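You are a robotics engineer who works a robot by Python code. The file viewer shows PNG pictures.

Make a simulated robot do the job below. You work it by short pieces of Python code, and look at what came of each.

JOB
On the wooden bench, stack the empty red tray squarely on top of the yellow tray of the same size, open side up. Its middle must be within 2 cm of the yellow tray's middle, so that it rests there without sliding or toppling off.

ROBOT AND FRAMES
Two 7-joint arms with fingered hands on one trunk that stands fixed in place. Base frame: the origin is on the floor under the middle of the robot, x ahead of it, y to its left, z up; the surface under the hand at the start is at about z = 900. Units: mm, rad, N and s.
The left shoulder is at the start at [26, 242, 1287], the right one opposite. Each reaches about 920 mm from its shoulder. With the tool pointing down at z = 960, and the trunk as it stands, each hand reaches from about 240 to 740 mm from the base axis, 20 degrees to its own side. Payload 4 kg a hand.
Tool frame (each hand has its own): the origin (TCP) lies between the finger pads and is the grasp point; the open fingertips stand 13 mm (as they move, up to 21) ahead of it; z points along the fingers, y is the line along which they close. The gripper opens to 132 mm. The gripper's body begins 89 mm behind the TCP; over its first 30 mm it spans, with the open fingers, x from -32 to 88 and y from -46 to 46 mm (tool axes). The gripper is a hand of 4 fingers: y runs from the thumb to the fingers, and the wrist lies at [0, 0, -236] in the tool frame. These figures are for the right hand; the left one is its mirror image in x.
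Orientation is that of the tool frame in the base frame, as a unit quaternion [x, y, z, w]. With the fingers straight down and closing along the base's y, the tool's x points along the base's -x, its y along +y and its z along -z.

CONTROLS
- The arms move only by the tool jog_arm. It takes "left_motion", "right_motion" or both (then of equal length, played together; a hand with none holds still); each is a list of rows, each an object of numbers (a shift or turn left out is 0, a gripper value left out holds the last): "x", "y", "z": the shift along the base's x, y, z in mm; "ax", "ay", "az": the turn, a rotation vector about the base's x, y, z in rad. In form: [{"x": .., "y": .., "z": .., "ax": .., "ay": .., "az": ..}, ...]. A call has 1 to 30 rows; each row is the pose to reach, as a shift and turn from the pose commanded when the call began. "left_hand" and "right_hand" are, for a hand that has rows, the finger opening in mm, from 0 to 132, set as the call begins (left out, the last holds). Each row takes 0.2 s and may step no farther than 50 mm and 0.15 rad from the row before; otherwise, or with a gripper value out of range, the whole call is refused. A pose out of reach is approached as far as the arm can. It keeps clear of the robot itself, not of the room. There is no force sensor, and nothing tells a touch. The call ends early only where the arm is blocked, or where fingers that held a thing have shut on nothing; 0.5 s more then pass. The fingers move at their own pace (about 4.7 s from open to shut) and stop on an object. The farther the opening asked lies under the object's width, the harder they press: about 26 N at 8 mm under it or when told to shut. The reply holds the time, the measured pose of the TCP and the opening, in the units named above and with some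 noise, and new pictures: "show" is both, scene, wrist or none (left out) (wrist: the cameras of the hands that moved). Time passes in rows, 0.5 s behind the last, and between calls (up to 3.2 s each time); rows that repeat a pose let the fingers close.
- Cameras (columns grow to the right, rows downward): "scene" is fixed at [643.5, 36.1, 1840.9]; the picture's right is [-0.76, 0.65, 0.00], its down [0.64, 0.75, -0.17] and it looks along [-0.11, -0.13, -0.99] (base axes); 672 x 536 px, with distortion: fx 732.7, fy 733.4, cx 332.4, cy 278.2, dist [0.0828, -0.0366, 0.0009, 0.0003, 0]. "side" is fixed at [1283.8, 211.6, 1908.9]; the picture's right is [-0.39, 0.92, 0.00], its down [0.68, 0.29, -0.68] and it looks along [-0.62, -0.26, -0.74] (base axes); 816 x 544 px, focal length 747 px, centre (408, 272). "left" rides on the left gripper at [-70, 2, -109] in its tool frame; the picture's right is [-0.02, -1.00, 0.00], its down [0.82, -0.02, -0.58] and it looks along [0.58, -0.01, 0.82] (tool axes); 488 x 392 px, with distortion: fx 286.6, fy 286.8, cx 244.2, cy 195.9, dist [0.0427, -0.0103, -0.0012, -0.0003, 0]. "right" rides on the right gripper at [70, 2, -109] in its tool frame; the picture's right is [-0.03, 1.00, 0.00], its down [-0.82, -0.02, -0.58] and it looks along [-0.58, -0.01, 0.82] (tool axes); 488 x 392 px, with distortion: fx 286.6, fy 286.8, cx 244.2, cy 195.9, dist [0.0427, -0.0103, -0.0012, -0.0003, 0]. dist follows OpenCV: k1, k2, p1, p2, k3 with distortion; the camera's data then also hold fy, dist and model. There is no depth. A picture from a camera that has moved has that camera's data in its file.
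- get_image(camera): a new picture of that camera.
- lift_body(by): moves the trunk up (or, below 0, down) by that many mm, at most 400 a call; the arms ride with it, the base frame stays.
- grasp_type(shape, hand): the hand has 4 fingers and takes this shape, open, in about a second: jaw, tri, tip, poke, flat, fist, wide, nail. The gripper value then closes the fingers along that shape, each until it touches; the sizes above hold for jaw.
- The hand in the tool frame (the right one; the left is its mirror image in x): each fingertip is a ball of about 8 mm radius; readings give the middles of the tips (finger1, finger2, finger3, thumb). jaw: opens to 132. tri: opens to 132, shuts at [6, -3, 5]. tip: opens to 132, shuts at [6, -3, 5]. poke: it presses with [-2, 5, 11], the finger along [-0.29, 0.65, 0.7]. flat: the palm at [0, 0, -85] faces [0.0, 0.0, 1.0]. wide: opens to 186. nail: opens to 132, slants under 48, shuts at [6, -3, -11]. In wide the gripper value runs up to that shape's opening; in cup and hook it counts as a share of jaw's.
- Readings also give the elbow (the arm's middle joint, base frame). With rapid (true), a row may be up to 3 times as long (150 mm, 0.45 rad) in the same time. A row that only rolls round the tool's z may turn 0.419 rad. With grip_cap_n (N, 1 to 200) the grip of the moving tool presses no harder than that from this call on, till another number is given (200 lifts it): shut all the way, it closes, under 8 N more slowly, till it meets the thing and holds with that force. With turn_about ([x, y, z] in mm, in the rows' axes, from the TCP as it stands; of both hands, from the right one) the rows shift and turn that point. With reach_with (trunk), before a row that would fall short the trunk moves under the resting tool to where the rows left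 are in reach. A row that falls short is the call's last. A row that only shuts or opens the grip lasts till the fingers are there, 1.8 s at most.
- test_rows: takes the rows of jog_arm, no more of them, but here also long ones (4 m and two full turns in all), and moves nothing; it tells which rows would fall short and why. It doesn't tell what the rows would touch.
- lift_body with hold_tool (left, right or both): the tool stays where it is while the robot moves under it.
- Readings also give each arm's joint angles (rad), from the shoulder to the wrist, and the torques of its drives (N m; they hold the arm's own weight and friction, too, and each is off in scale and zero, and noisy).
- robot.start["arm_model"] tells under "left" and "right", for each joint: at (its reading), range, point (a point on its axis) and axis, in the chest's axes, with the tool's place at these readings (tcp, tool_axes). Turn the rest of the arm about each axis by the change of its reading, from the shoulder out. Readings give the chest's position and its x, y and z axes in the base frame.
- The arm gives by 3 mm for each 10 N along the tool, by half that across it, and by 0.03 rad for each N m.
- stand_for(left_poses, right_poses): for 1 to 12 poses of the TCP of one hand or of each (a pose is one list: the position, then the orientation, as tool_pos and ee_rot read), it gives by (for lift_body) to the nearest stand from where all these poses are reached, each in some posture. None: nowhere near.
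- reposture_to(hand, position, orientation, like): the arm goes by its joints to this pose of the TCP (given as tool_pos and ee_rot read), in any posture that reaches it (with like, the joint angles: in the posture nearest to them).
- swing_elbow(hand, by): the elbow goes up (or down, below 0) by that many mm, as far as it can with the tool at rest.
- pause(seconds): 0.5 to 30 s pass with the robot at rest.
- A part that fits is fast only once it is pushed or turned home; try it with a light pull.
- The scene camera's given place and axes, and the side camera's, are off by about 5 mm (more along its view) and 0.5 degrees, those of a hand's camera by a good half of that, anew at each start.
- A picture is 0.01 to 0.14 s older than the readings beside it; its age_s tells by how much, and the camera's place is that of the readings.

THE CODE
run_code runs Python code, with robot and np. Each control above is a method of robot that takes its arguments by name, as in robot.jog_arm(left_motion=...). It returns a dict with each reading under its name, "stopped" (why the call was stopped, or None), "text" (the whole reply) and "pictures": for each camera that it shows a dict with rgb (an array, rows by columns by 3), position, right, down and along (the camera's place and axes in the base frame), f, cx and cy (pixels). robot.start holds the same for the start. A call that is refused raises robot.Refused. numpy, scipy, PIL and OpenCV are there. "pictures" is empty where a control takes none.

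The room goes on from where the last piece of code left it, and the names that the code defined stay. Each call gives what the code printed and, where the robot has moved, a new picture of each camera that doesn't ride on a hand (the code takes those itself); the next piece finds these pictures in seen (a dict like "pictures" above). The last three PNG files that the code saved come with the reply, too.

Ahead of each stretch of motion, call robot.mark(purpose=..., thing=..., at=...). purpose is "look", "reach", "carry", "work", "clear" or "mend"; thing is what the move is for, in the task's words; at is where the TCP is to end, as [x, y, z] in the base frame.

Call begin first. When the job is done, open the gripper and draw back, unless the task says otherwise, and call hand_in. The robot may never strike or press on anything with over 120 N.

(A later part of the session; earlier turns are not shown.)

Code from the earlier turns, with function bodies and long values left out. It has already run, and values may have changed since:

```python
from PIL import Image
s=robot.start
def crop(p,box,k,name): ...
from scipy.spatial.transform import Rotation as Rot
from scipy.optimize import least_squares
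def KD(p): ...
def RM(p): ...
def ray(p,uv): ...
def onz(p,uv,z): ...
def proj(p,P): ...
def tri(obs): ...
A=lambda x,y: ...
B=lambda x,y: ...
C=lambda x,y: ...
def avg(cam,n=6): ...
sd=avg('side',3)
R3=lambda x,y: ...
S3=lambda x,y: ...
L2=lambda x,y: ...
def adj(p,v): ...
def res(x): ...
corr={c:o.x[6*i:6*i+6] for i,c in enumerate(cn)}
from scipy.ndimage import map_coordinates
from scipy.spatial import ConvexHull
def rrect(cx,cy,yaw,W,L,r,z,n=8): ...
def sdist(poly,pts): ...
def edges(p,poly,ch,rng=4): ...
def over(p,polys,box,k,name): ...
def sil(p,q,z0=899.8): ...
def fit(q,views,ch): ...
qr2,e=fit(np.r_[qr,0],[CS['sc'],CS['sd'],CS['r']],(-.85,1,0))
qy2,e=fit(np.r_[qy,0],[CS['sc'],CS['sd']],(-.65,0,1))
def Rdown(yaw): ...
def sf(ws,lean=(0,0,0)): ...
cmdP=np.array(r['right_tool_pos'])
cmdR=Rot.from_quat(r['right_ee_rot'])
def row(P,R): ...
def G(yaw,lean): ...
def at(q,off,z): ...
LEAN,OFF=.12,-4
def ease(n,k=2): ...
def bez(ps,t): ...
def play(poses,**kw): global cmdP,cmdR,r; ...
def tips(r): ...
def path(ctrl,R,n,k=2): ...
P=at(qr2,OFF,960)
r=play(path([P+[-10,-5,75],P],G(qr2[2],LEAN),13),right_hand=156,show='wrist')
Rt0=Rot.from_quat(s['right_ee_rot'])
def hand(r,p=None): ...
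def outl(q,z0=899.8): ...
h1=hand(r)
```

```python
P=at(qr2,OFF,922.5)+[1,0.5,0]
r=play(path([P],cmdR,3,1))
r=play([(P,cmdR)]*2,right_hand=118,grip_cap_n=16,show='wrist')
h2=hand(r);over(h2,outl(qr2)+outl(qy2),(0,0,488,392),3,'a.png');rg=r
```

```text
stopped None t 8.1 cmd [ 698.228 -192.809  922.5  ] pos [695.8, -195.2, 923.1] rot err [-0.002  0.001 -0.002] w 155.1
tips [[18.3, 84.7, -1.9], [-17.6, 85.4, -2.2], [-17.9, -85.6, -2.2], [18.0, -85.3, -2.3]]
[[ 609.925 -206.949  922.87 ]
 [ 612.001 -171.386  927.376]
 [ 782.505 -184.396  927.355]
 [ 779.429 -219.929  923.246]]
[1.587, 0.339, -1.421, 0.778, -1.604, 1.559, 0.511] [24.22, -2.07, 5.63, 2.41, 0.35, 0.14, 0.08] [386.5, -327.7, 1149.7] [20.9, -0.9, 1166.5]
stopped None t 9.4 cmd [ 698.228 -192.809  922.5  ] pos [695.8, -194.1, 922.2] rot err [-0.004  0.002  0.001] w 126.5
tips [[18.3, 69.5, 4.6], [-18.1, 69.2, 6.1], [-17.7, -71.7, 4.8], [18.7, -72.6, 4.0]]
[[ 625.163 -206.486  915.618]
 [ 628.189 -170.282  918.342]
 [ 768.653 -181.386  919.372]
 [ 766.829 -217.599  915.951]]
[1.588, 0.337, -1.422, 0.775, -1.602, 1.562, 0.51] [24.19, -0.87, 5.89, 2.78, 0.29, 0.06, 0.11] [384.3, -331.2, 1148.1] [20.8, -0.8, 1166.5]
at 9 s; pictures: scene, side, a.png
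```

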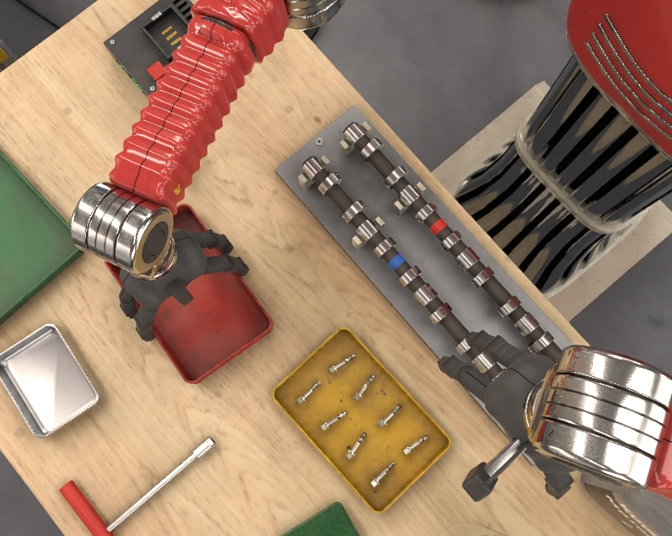

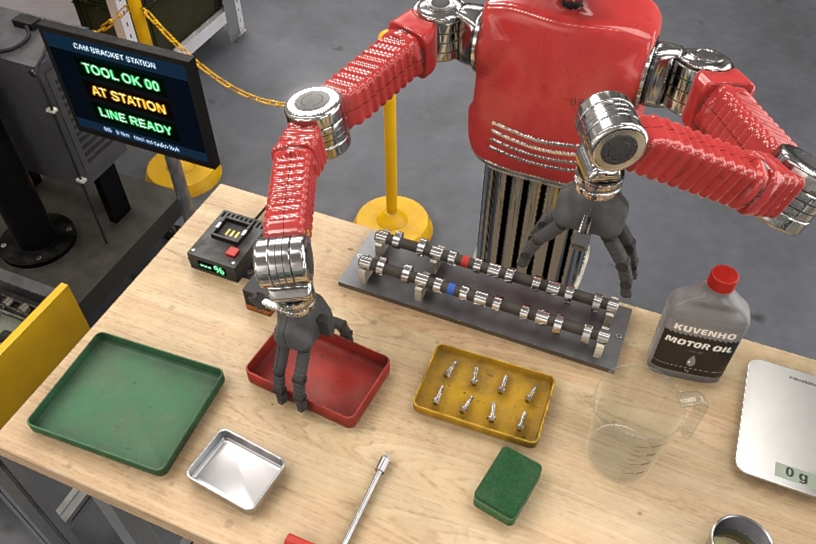

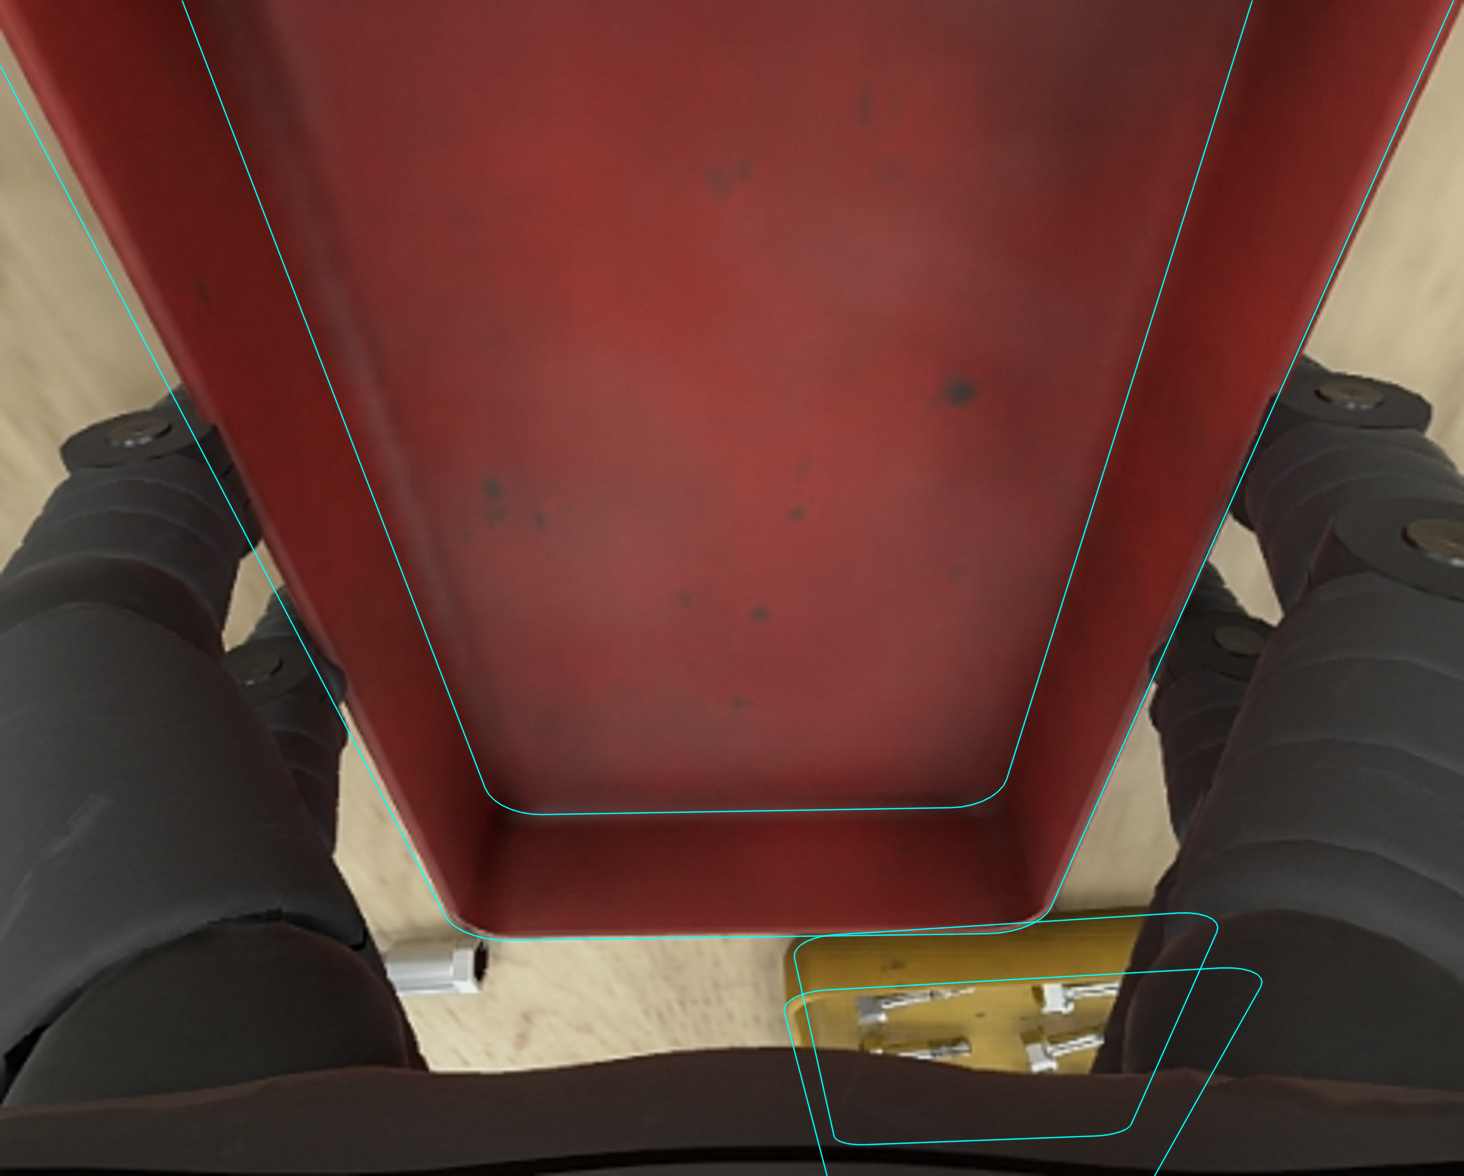

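```python
def body(q,v):
    loc=np.vstack(outl(np.r_[0,0,0,q[3:]],0))
    return (Rot.from_rotvec([v[3],v[4],0])*Rot.from_rotvec([0,0,v[5]])).apply(loc)+v[:3]
def sil6(p,q,v):
    uv=proj(p,body(q,v));return uv[ConvexHull(uv).vertices]
def rededges(p,poly,rng=5):
    im=p['rgb'].astype(float);img=(im[...,1]-.62*im[...,0]);out=[]
    img=im@np.array([-.85,1,0])
    for a,d in zip(poly,np.roll(poly,-1,0)-poly):
        l=np.linalg.norm(d);n=np.array([d[1],-d[0]])/l;m=max(1,int(l/2))
        for t in (np.arange(m)+.5)/m:
            ss=np.arange(-rng,rng+.01,.1);P=a+t*d+ss[:,None]*n
            v=map_coordinates(img,[P[:,1],P[:,0]],order=1)
            k=np.convolve(np.gradient(v),np.hanning(21),'same').argmax()
            ci=im[tuple(np.round(P[k]-2.5*n).astype(int)[::-1])];co=im[tuple(np.round(P[k]+2.5*n).astype(int)[::-1])]
            if 8<k<len(ss)-8 and ci[0]>1.7*ci[1] and co[0]<1.6*co[1] and co[0]-co[2]>28: out.append(P[k])
    return np.array(out)
def fit6(v,views,free):
    v=np.array(v,float)
    for it in range(3):
        E=[rededges(p,sil6(p,qr2,v)) for p in views]
        def f(x):
            w=v.copy();w[free]=x
            return np.concatenate([sdist(sil6(p,qr2,w),e) for p,e in zip(views,E)])
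        o=least_squares(f,v[free],loss='soft_l1',f_scale=.3,x_scale=np.array([1,1,1,.01,.01,.01])[free]);v[free]=o.x
    return v,np.std(o.fun),[len(e) for e in E]
def fixed(): return [adj(seen['scene'],corr['sc']),adj(seen['side'],corr['sd'])]
vg,e,n=fit6([qr2[0]-1,qr2[1],899.8,0,0,qr2[2]],fixed(),[0,1,5]);print(vg,e,n)
assert np.linalg.norm(vg[:2]-qr2[:2])<4
D=Rot.from_rotvec([0,0,qy2[2]-vg[5]])
Pend=np.r_[qy2[:2],899.8+20]+D.apply(cmdP-vg[:3]);Rend=D*cmdR
print(Pend)
robot.mark(purpose="carry",thing="red tray",at=[float(v) for v in Pend.round()])
Ph=Pend+[0,0,12]
pp=path([cmdP+[0,0,55],cmdP+[0,0,80],Ph+[0,0,25],Ph+[0,0,20],Ph],Rend,14)
print(np.array([p[0] for p in pp]).round())
r=play(pp,show='wrist')
h3=hand(r);over(h3,outl(qy2),(0,0,488,392),3,'a.png')
```

```text
[ 696.375 -188.594  899.8      0.       0.      -0.078] 0.365046044543893 [146, 136]
[633.974  66.208 942.5  ]
[[ 698. -193.  930.]
 [ 698. -191.  943.]
 [ 696. -184.  959.]
 [ 692. -166.  971.]
 [ 685. -138.  979.]
 [ 676. -103.  982.]
 [ 666.  -63.  983.]
 [ 656.  -24.  981.]
 [ 647.   12.  978.]
 [ 641.   39.  974.]
 [ 636.   57.  968.]
 [ 634.   65.  962.]
 [ 634.   66.  957.]
 [ 634.   66.  954.]]
stopped None t 12.5 cmd [633.974  66.208 954.5  ] pos [633.4, 64.2, 953.8] rot err [-0.001  0.003  0.001] w 126.5
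tips [[18.3, 69.5, 4.6], [-18.1, 69.2, 6.1], [-17.7, -71.7, 4.8], [18.7, -72.6, 4.0]]
[[564.784  43.333 947.26 ]
 [563.388  79.628 950.091]
 [704.162  85.689 950.929]
 [706.751  49.533 947.4  ]]
[1.639, -0.084, -1.435, 0.75, -1.595, 1.573, 0.787] [23.75, -0.82, 5.77, 2.47, 0.18, 0.1, 0.14] [390.4, -182.2, 1167.4] [21.0, -0.6, 1166.4]
at 13 s; pictures: scene, side, a.png
```

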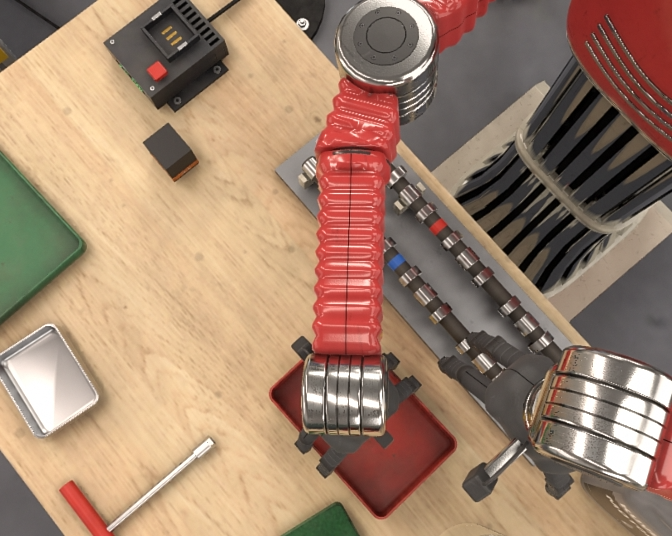

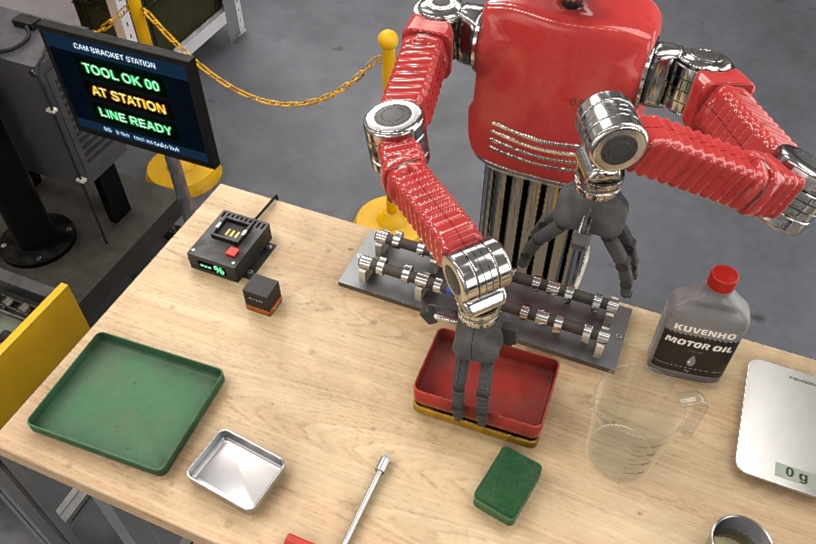

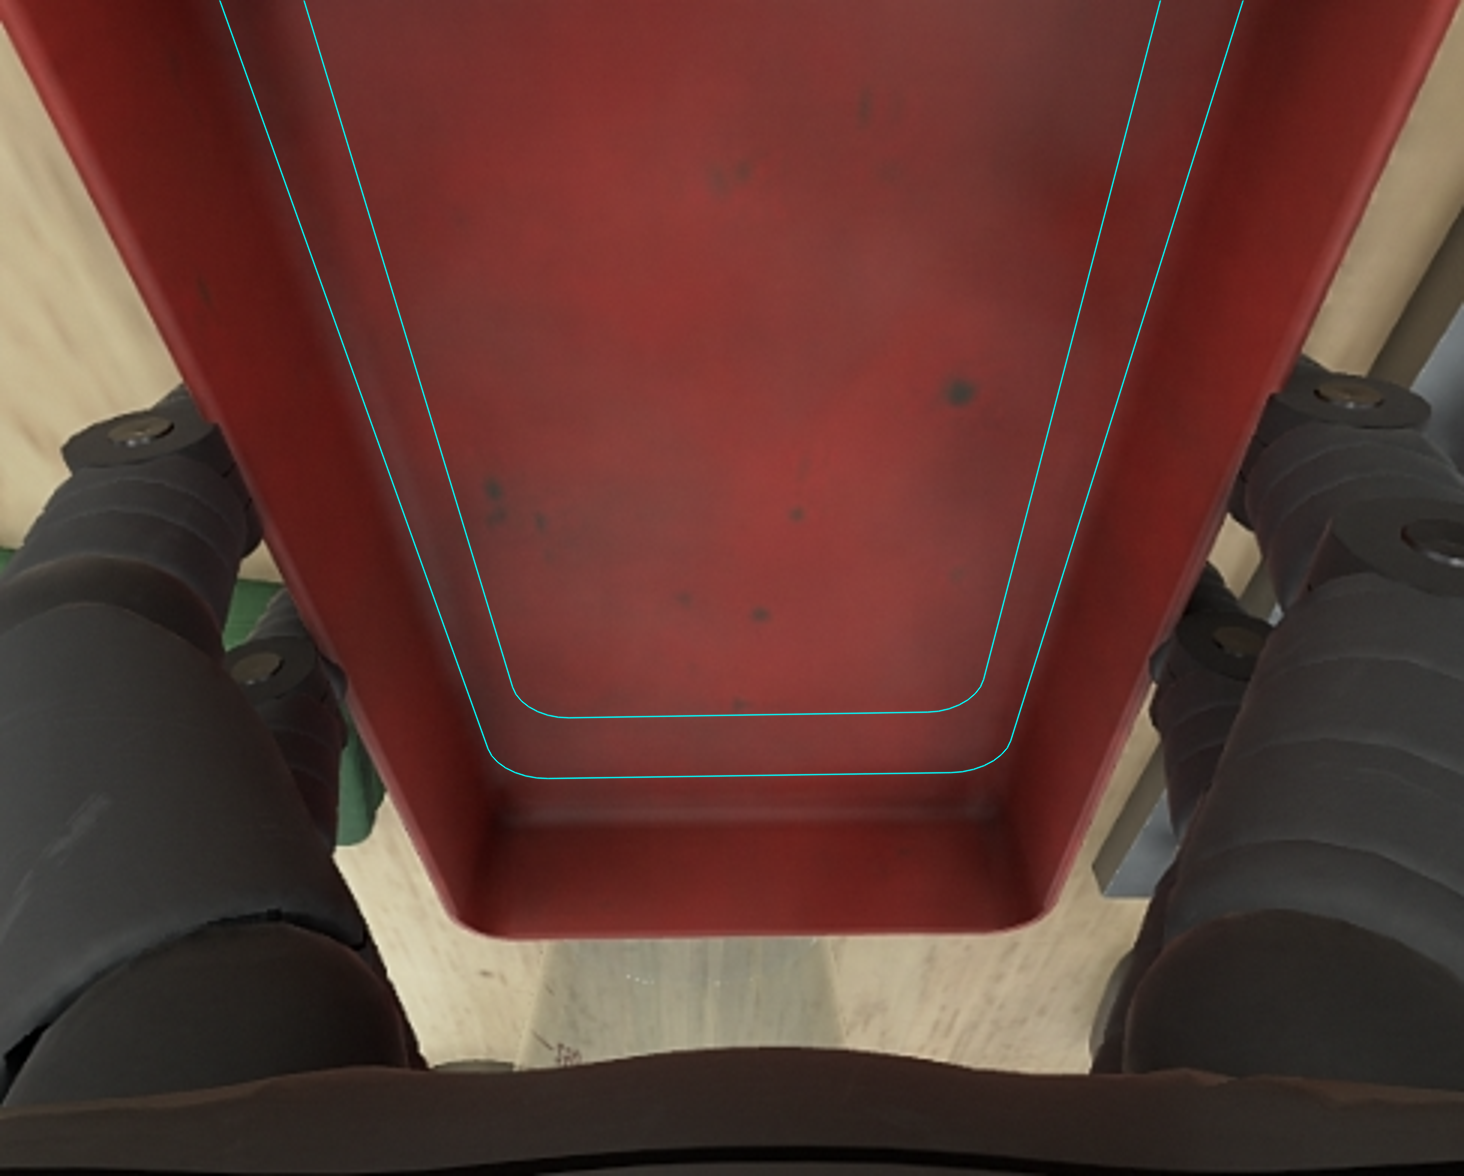

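```python
F=fixed()
vh,e,n=fit6([qy2[0]+1,qy2[1],931.5,0,0,qy2[2]],F,[0,1,2,5]);print(vh,e,n)
print(fit6(vh,F,[0,1,2,3,4,5]))
Dk=Rot.from_quat(r['right_ee_rot'])*Rot.from_quat(rg['right_ee_rot']).inv()
print('by arm',np.array(r['right_tool_pos'])+Dk.apply(vg[:3]-rg['right_tool_pos']),Dk.as_rotvec()+[0,0,vg[5]],'target',qy2[:3])
b=body(qr2,vh)
over(F[0],[b[32:]],(260,315,470,525),5,'a.png');over(F[1],[b[32:]],(395,310,575,460),6,'b.png')
lp=robot.get_image(camera='left')['pictures']['left'];crop(lp,(180,0,488,120),4,'c.png')
```

```text
[631.573  70.325 931.041   0.      0.      0.045] 0.5614457646222439 [188, 121]
(array([630.86 ,  70.571, 930.092,   0.013,   0.03 ,   0.046]), np.float64(0.4767187138804005), [189, 120])
by arm [633.268  69.799 931.416] [0.003 0.001 0.044] target [631.621  70.166   0.044]
at 13 s; pictures: a.png, b.png, c.png
```

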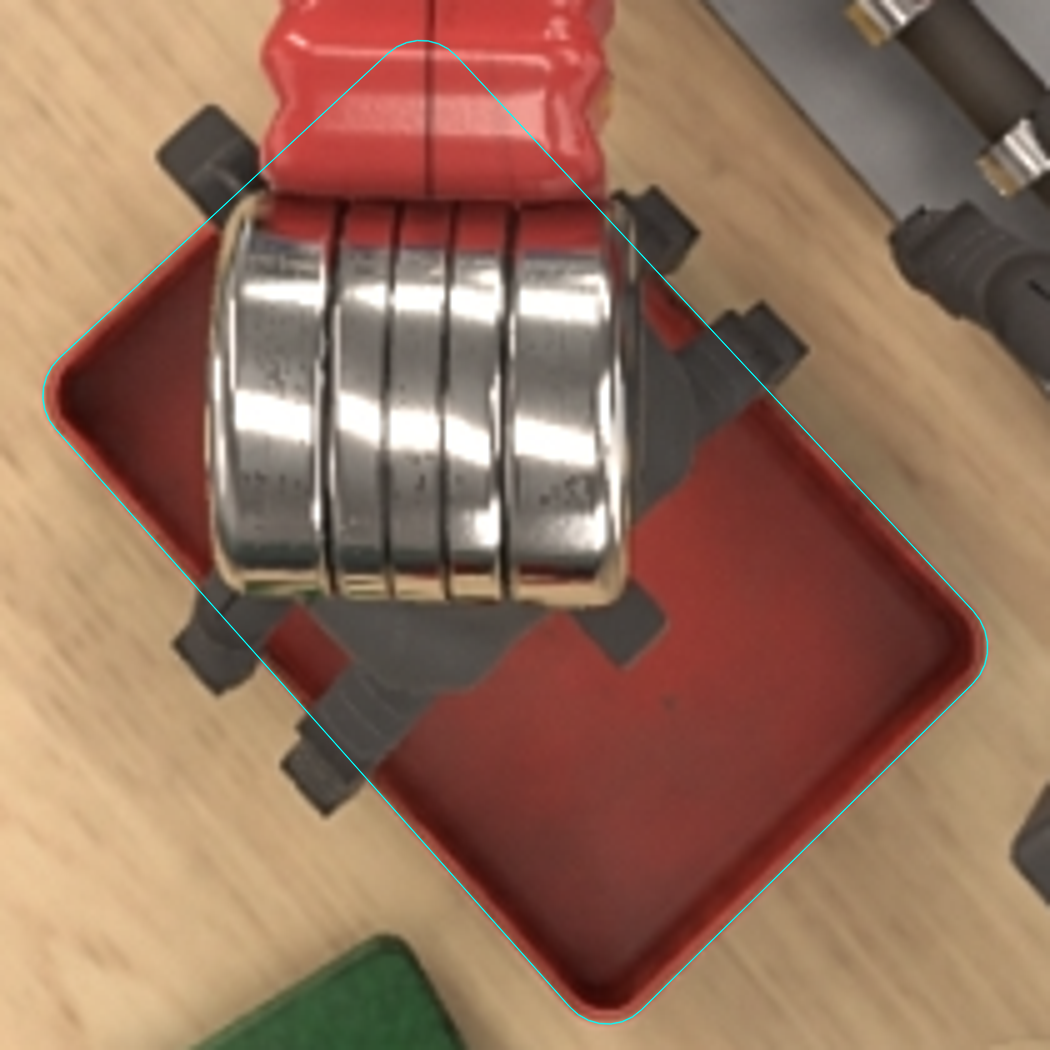

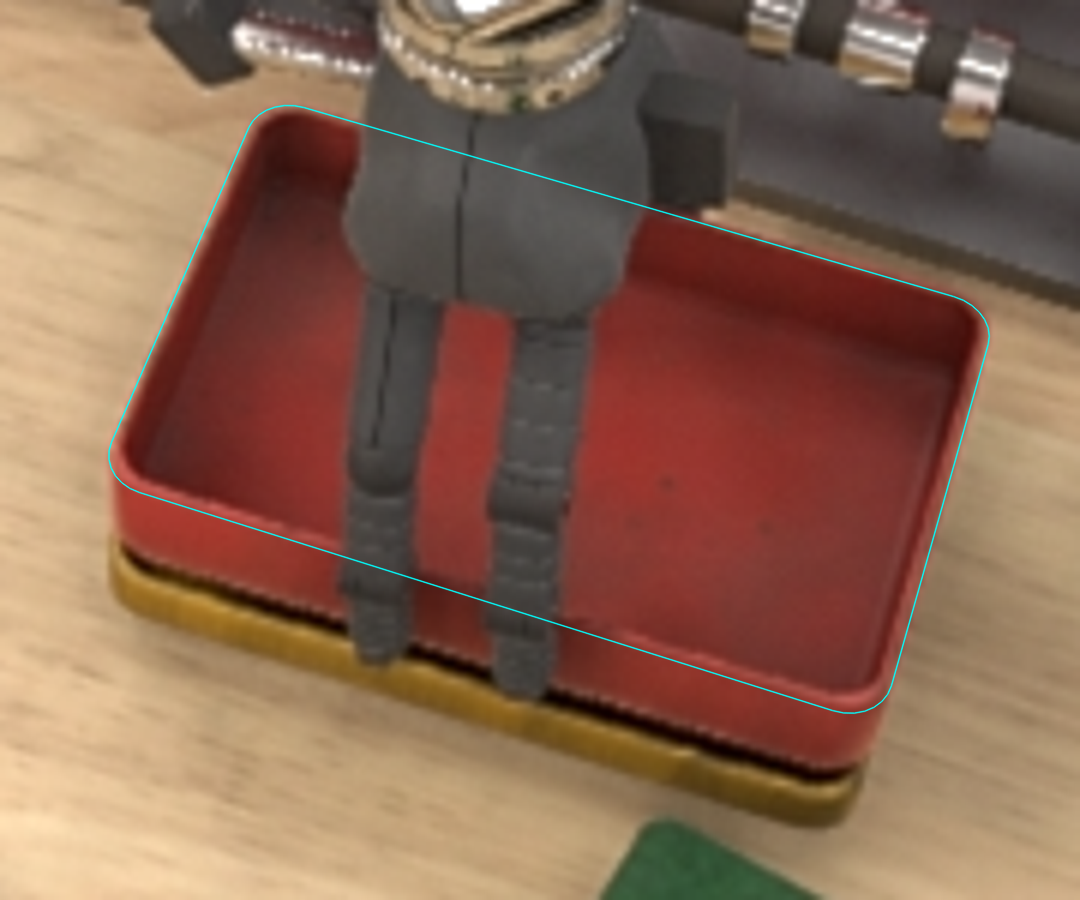

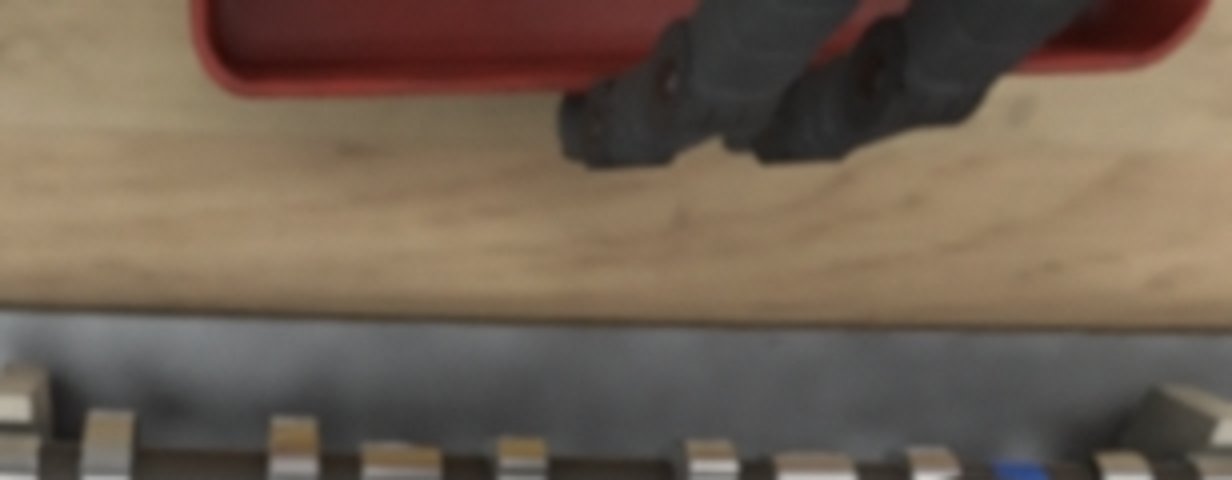

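```python
rh=r
r=play(path([cmdP+[-.5,0,-14]],cmdR,4,1),show='wrist')
h4=hand(r);crop(h4,(0,0,488,392),3,'a.png')
p=robot.get_image(camera='side')['pictures']['side'];crop(p,(395,310,575,460),6,'b.png')
```

```text
stopped None t 13.6 cmd [633.474  66.208 940.5  ] pos [632.8, 64.7, 944.8] rot err [-0.003  0.001  0.001] w 126.4
tips [[18.3, 69.5, 4.6], [-18.1, 69.2, 6.1], [-17.7, -71.7, 4.8], [18.7, -72.6, 4.0]]
[[564.192  43.829 938.189]
 [562.795  80.129 940.968]
 [703.568  86.179 942.002]
 [706.159  50.018 938.526]]
[1.625, -0.086, -1.44, 0.749, -1.602, 1.56, 0.785] [17.23, -1.99, 3.46, 2.51, 0.39, 0.56, 0.12] [391.2, -180.1, 1160.2] [20.8, -0.5, 1165.7]
at 14 s; pictures: scene, side, a.png, b.png
```

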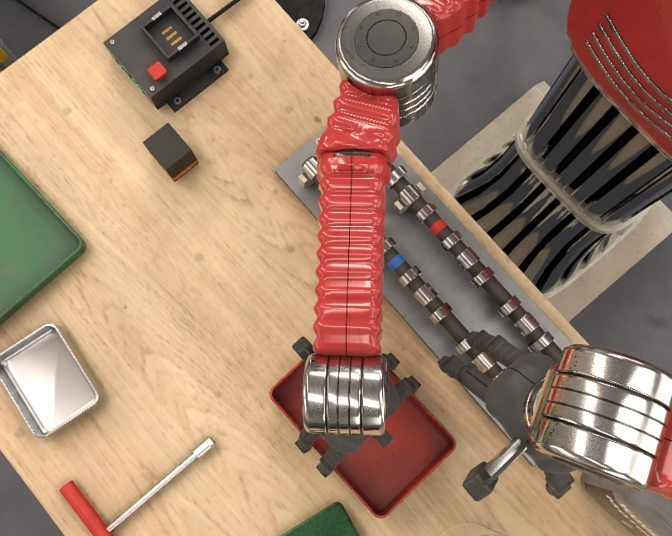

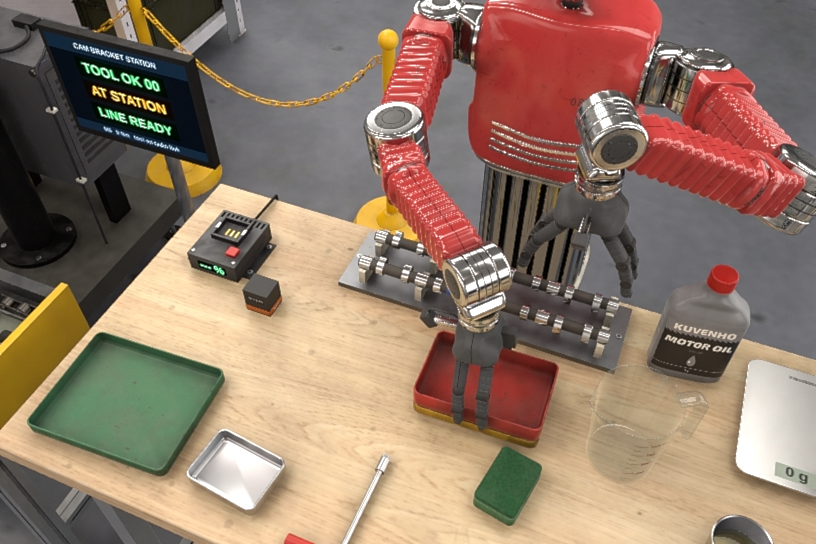

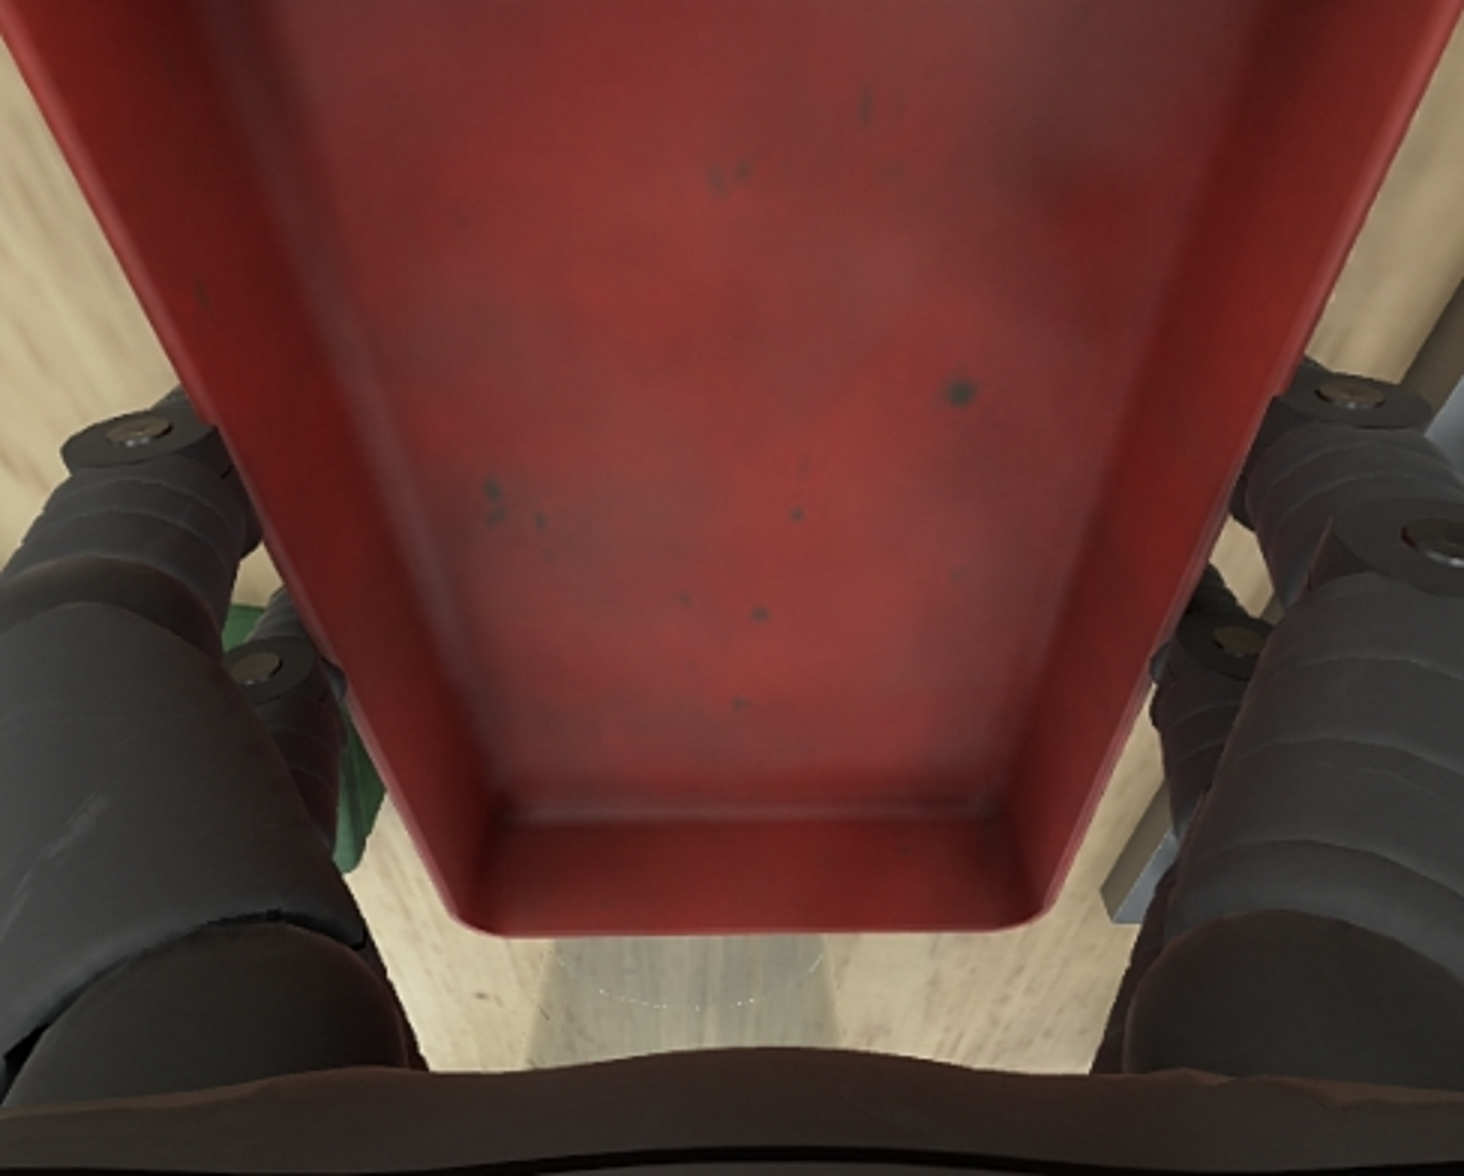

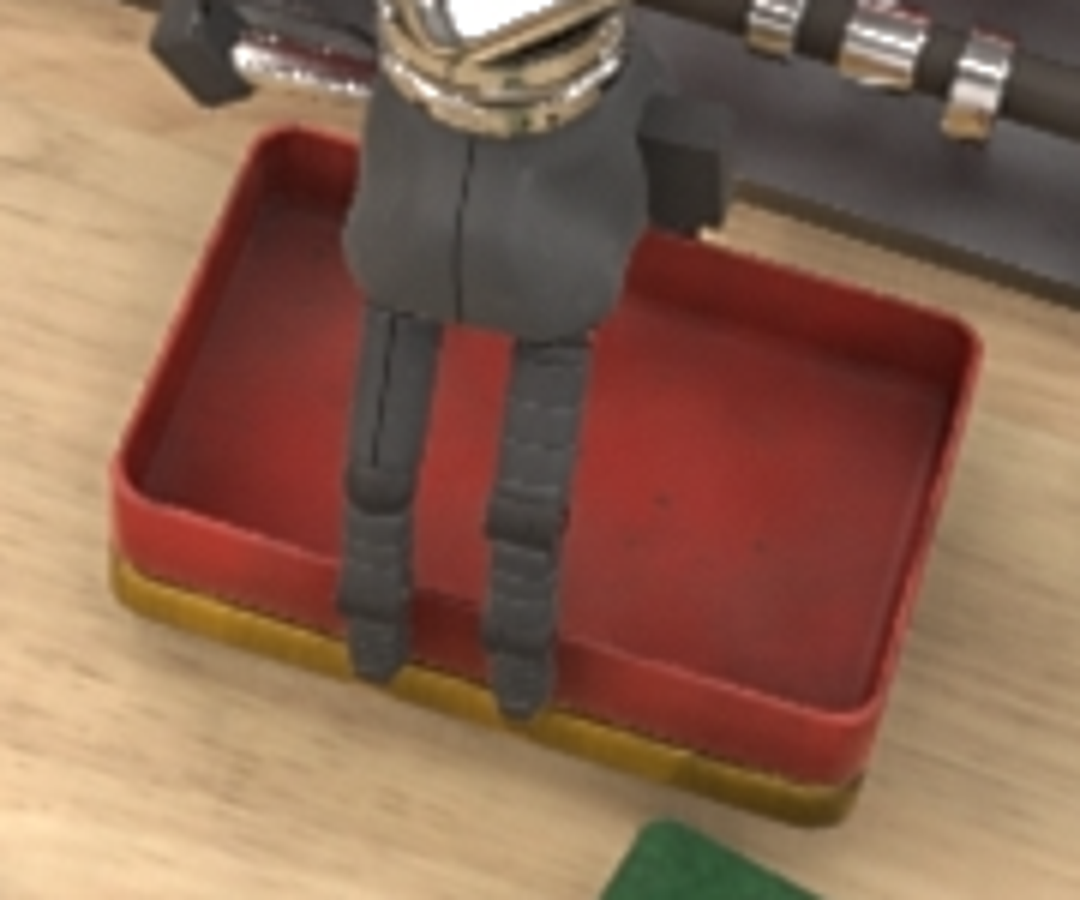

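```python
Pc=np.array([590,-110,1075.])
robot.mark(purpose="clear",thing="red tray",at=Pc.tolist())
r=play([(cmdP+[0,0,z],cmdR) for z in(2,3,3.5,4)],right_hand=158)
assert r['right_width']>143
r=play(path([cmdP+[0,0,65],cmdP+[0,-5,100],Pc],cmdR,9))
F=fixed()
vf,e,n=fit6([qy2[0],qy2[1],922,0,0,qy2[2]],F,[0,1,2,5]);print(vf,e,n,'offset',vf[:2]-qy2[:2],vf[5]-qy2[2])
over(F[1],[outl(qy2)[0]],(395,310,575,460),6,'a.png')
d=np.abs(F[1]['rgb'].astype(float)-sd['rgb']).max(2);Image.fromarray(np.clip(d*3,0,255).astype(np.uint8)).save('b.png')
```

```text
stopped None t 14.9 cmd [633.474  66.208 944.5  ] pos [632.4, 65.4, 944.4] rot err [-0.001  0.003  0.001] w 147.8
tips [[18.2, 86.7, -2.5], [-16.7, 85.3, -1.8], [-18.1, -85.8, -1.8], [18.4, -87.3, -2.6]]
[[546.659  42.984 944.971]
 [546.437  77.748 948.415]
 [717.283  87.165 948.089]
 [720.476  50.938 944.546]]
[1.625, -0.084, -1.44, 0.752, -1.6, 1.56, 0.787] [23.06, -1.7, 5.85, 2.05, 0.27, 0.15, 0.09] [391.2, -180.1, 1160.2] [21.3, -0.5, 1165.5]
stopped None t 17.3 cmd [ 590. -110. 1075.] pos [587.7, -112.6, 1073.8] rot err [-0.001 -0.003 -0.001] w 160.8
tips [[18.5, 86.2, -3.1], [-18.2, 87.0, -3.3], [-17.6, -86.9, -2.8], [18.4, -87.3, -2.6]]
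[[ 502.432 -135.209 1074.454]
 [ 499.976  -98.865 1079.   ]
 [ 673.724  -91.551 1078.899]
 [ 675.748 -127.219 1074.436]]
[1.763, 0.436, -1.325, 1.321, -1.463, 1.787, 0.876] [21.54, -1.76, 7.72, 1.34, 0.34, 0.22, 0.12] [373.2, -366.6, 1210.2] [21.3, -0.3, 1165.5]
[631.423  70.306 922.671   0.      0.      0.044] 0.4661444657924419 [186, 166] offset [-0.197  0.14 ] 0.0005159538367895469
at 17 s; pictures: scene, side, a.png, b.png
```

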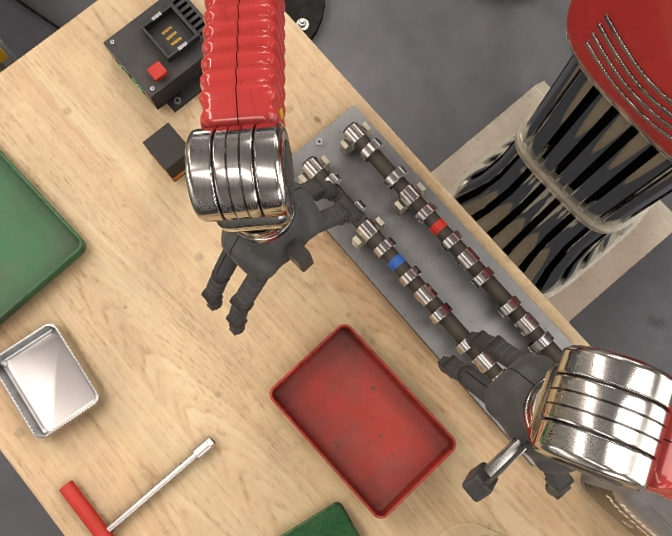

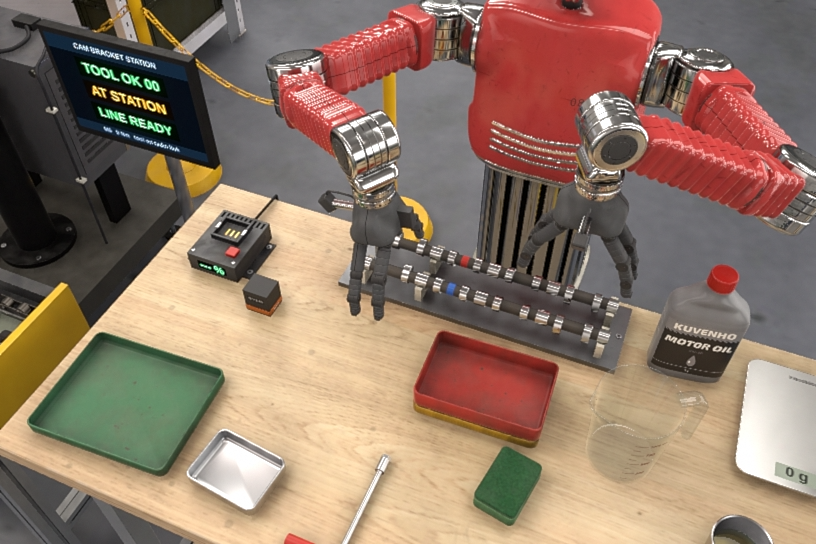

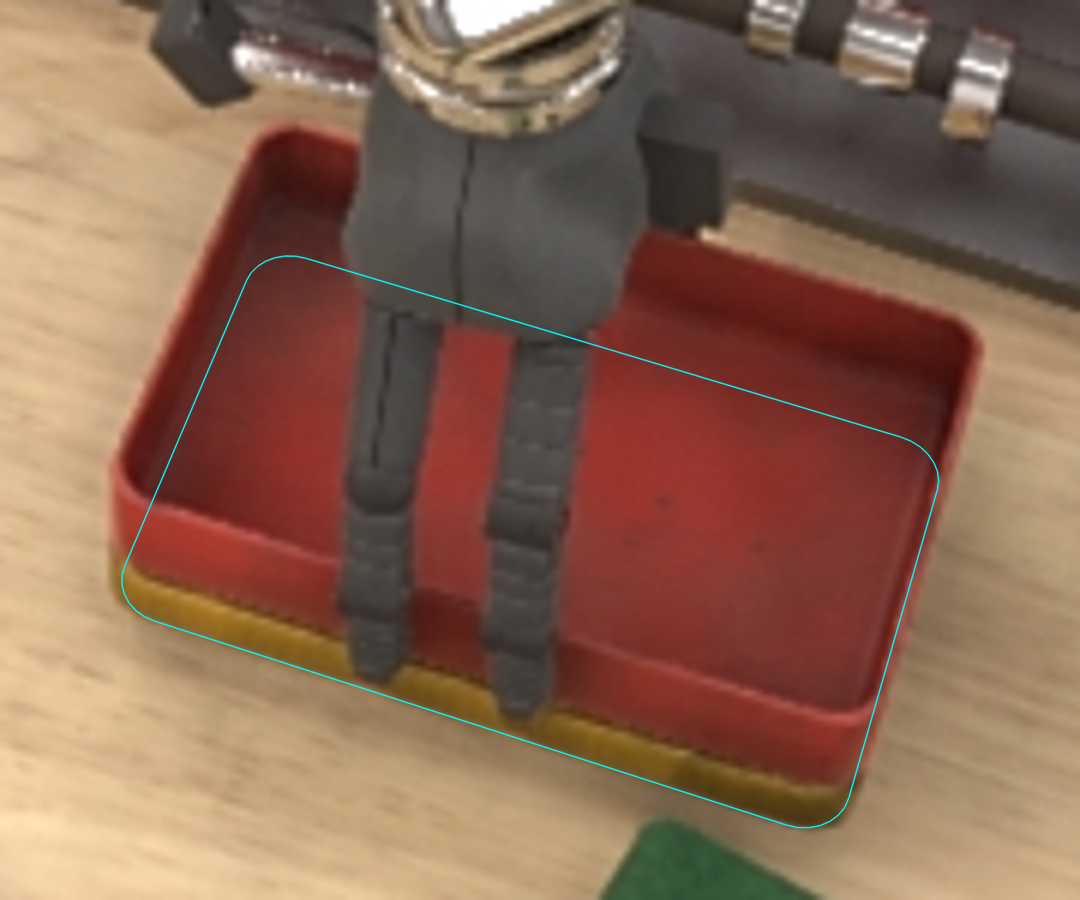

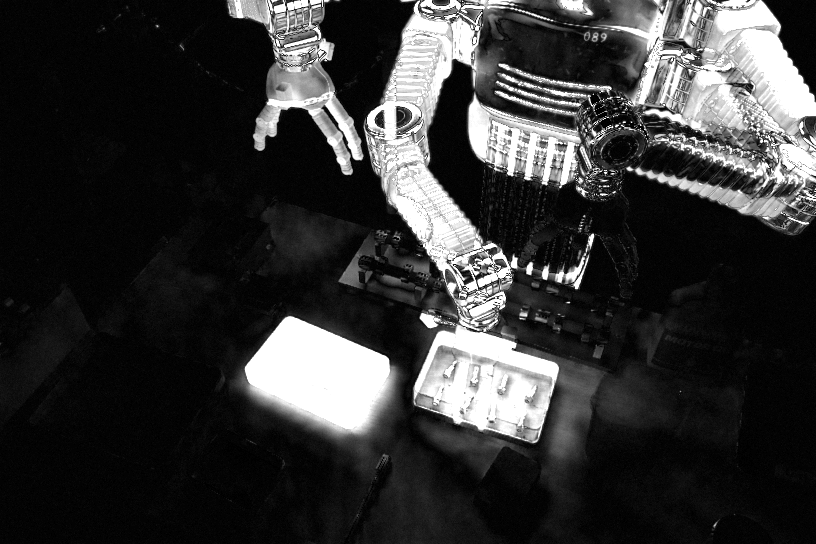

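```python
F=fixed()
vf,e,n=fit6([qy2[0],qy2[1],922,0,0,qy2[2]],F,[0,1,2,5]);print(vf,e,n,'offset',vf[:2]-qy2[:2],vf[5]-qy2[2])
crop(F[1],(395,310,575,460),6,'a.png')
p=robot.get_image(camera='right')['pictures']['right'];crop(p,(0,0,488,392),2,'b.png')
```

```text
[631.478  70.52  922.689   0.      0.      0.044] 0.26415016824297566 [269, 207] offset [-0.142  0.354] 0.0001457639822041168
at 17 s; pictures: a.png, b.png
```

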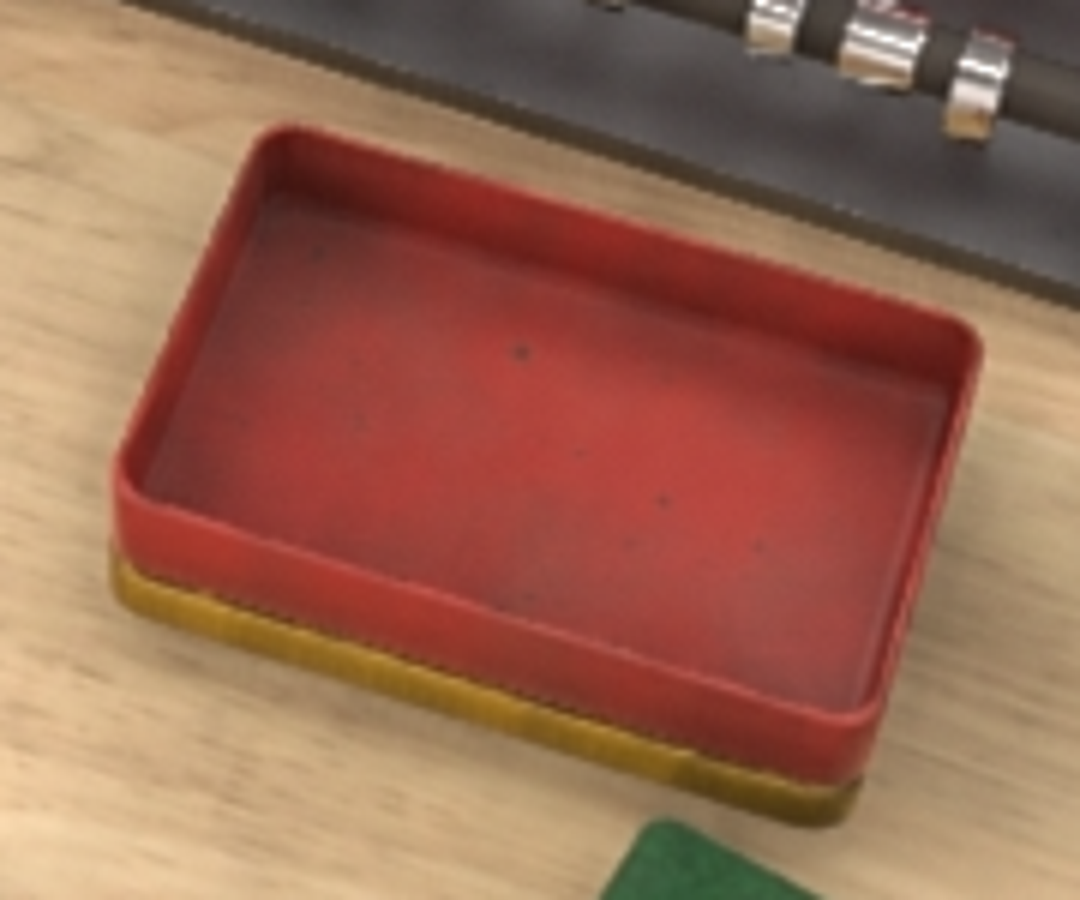

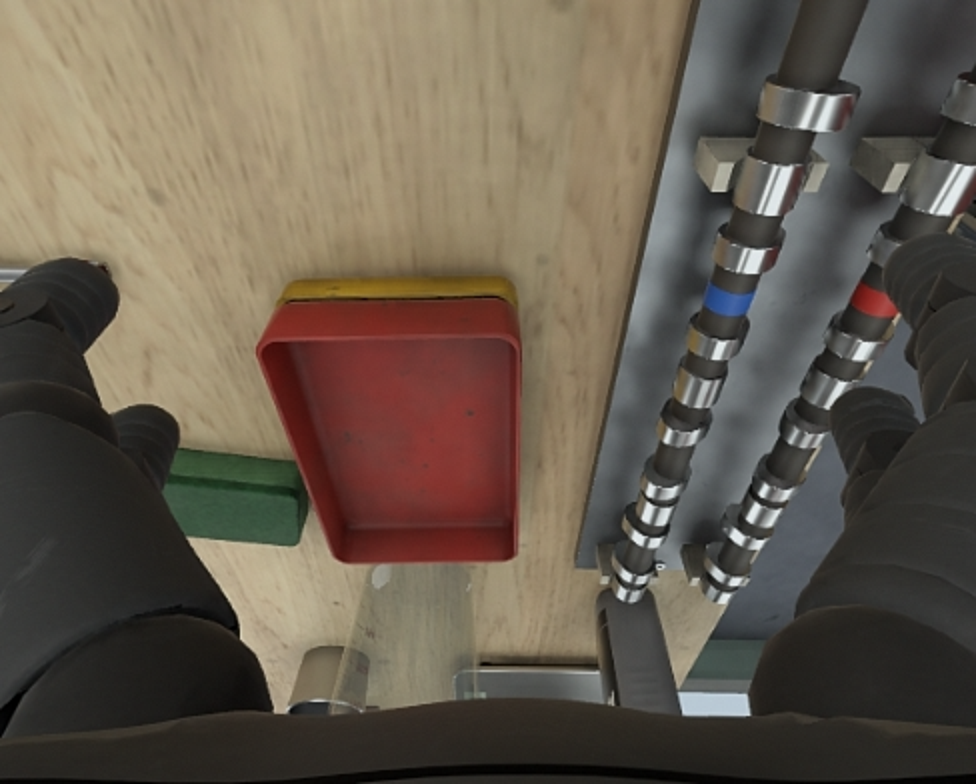

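Request:
hand_in()

```text
Handed in.
```

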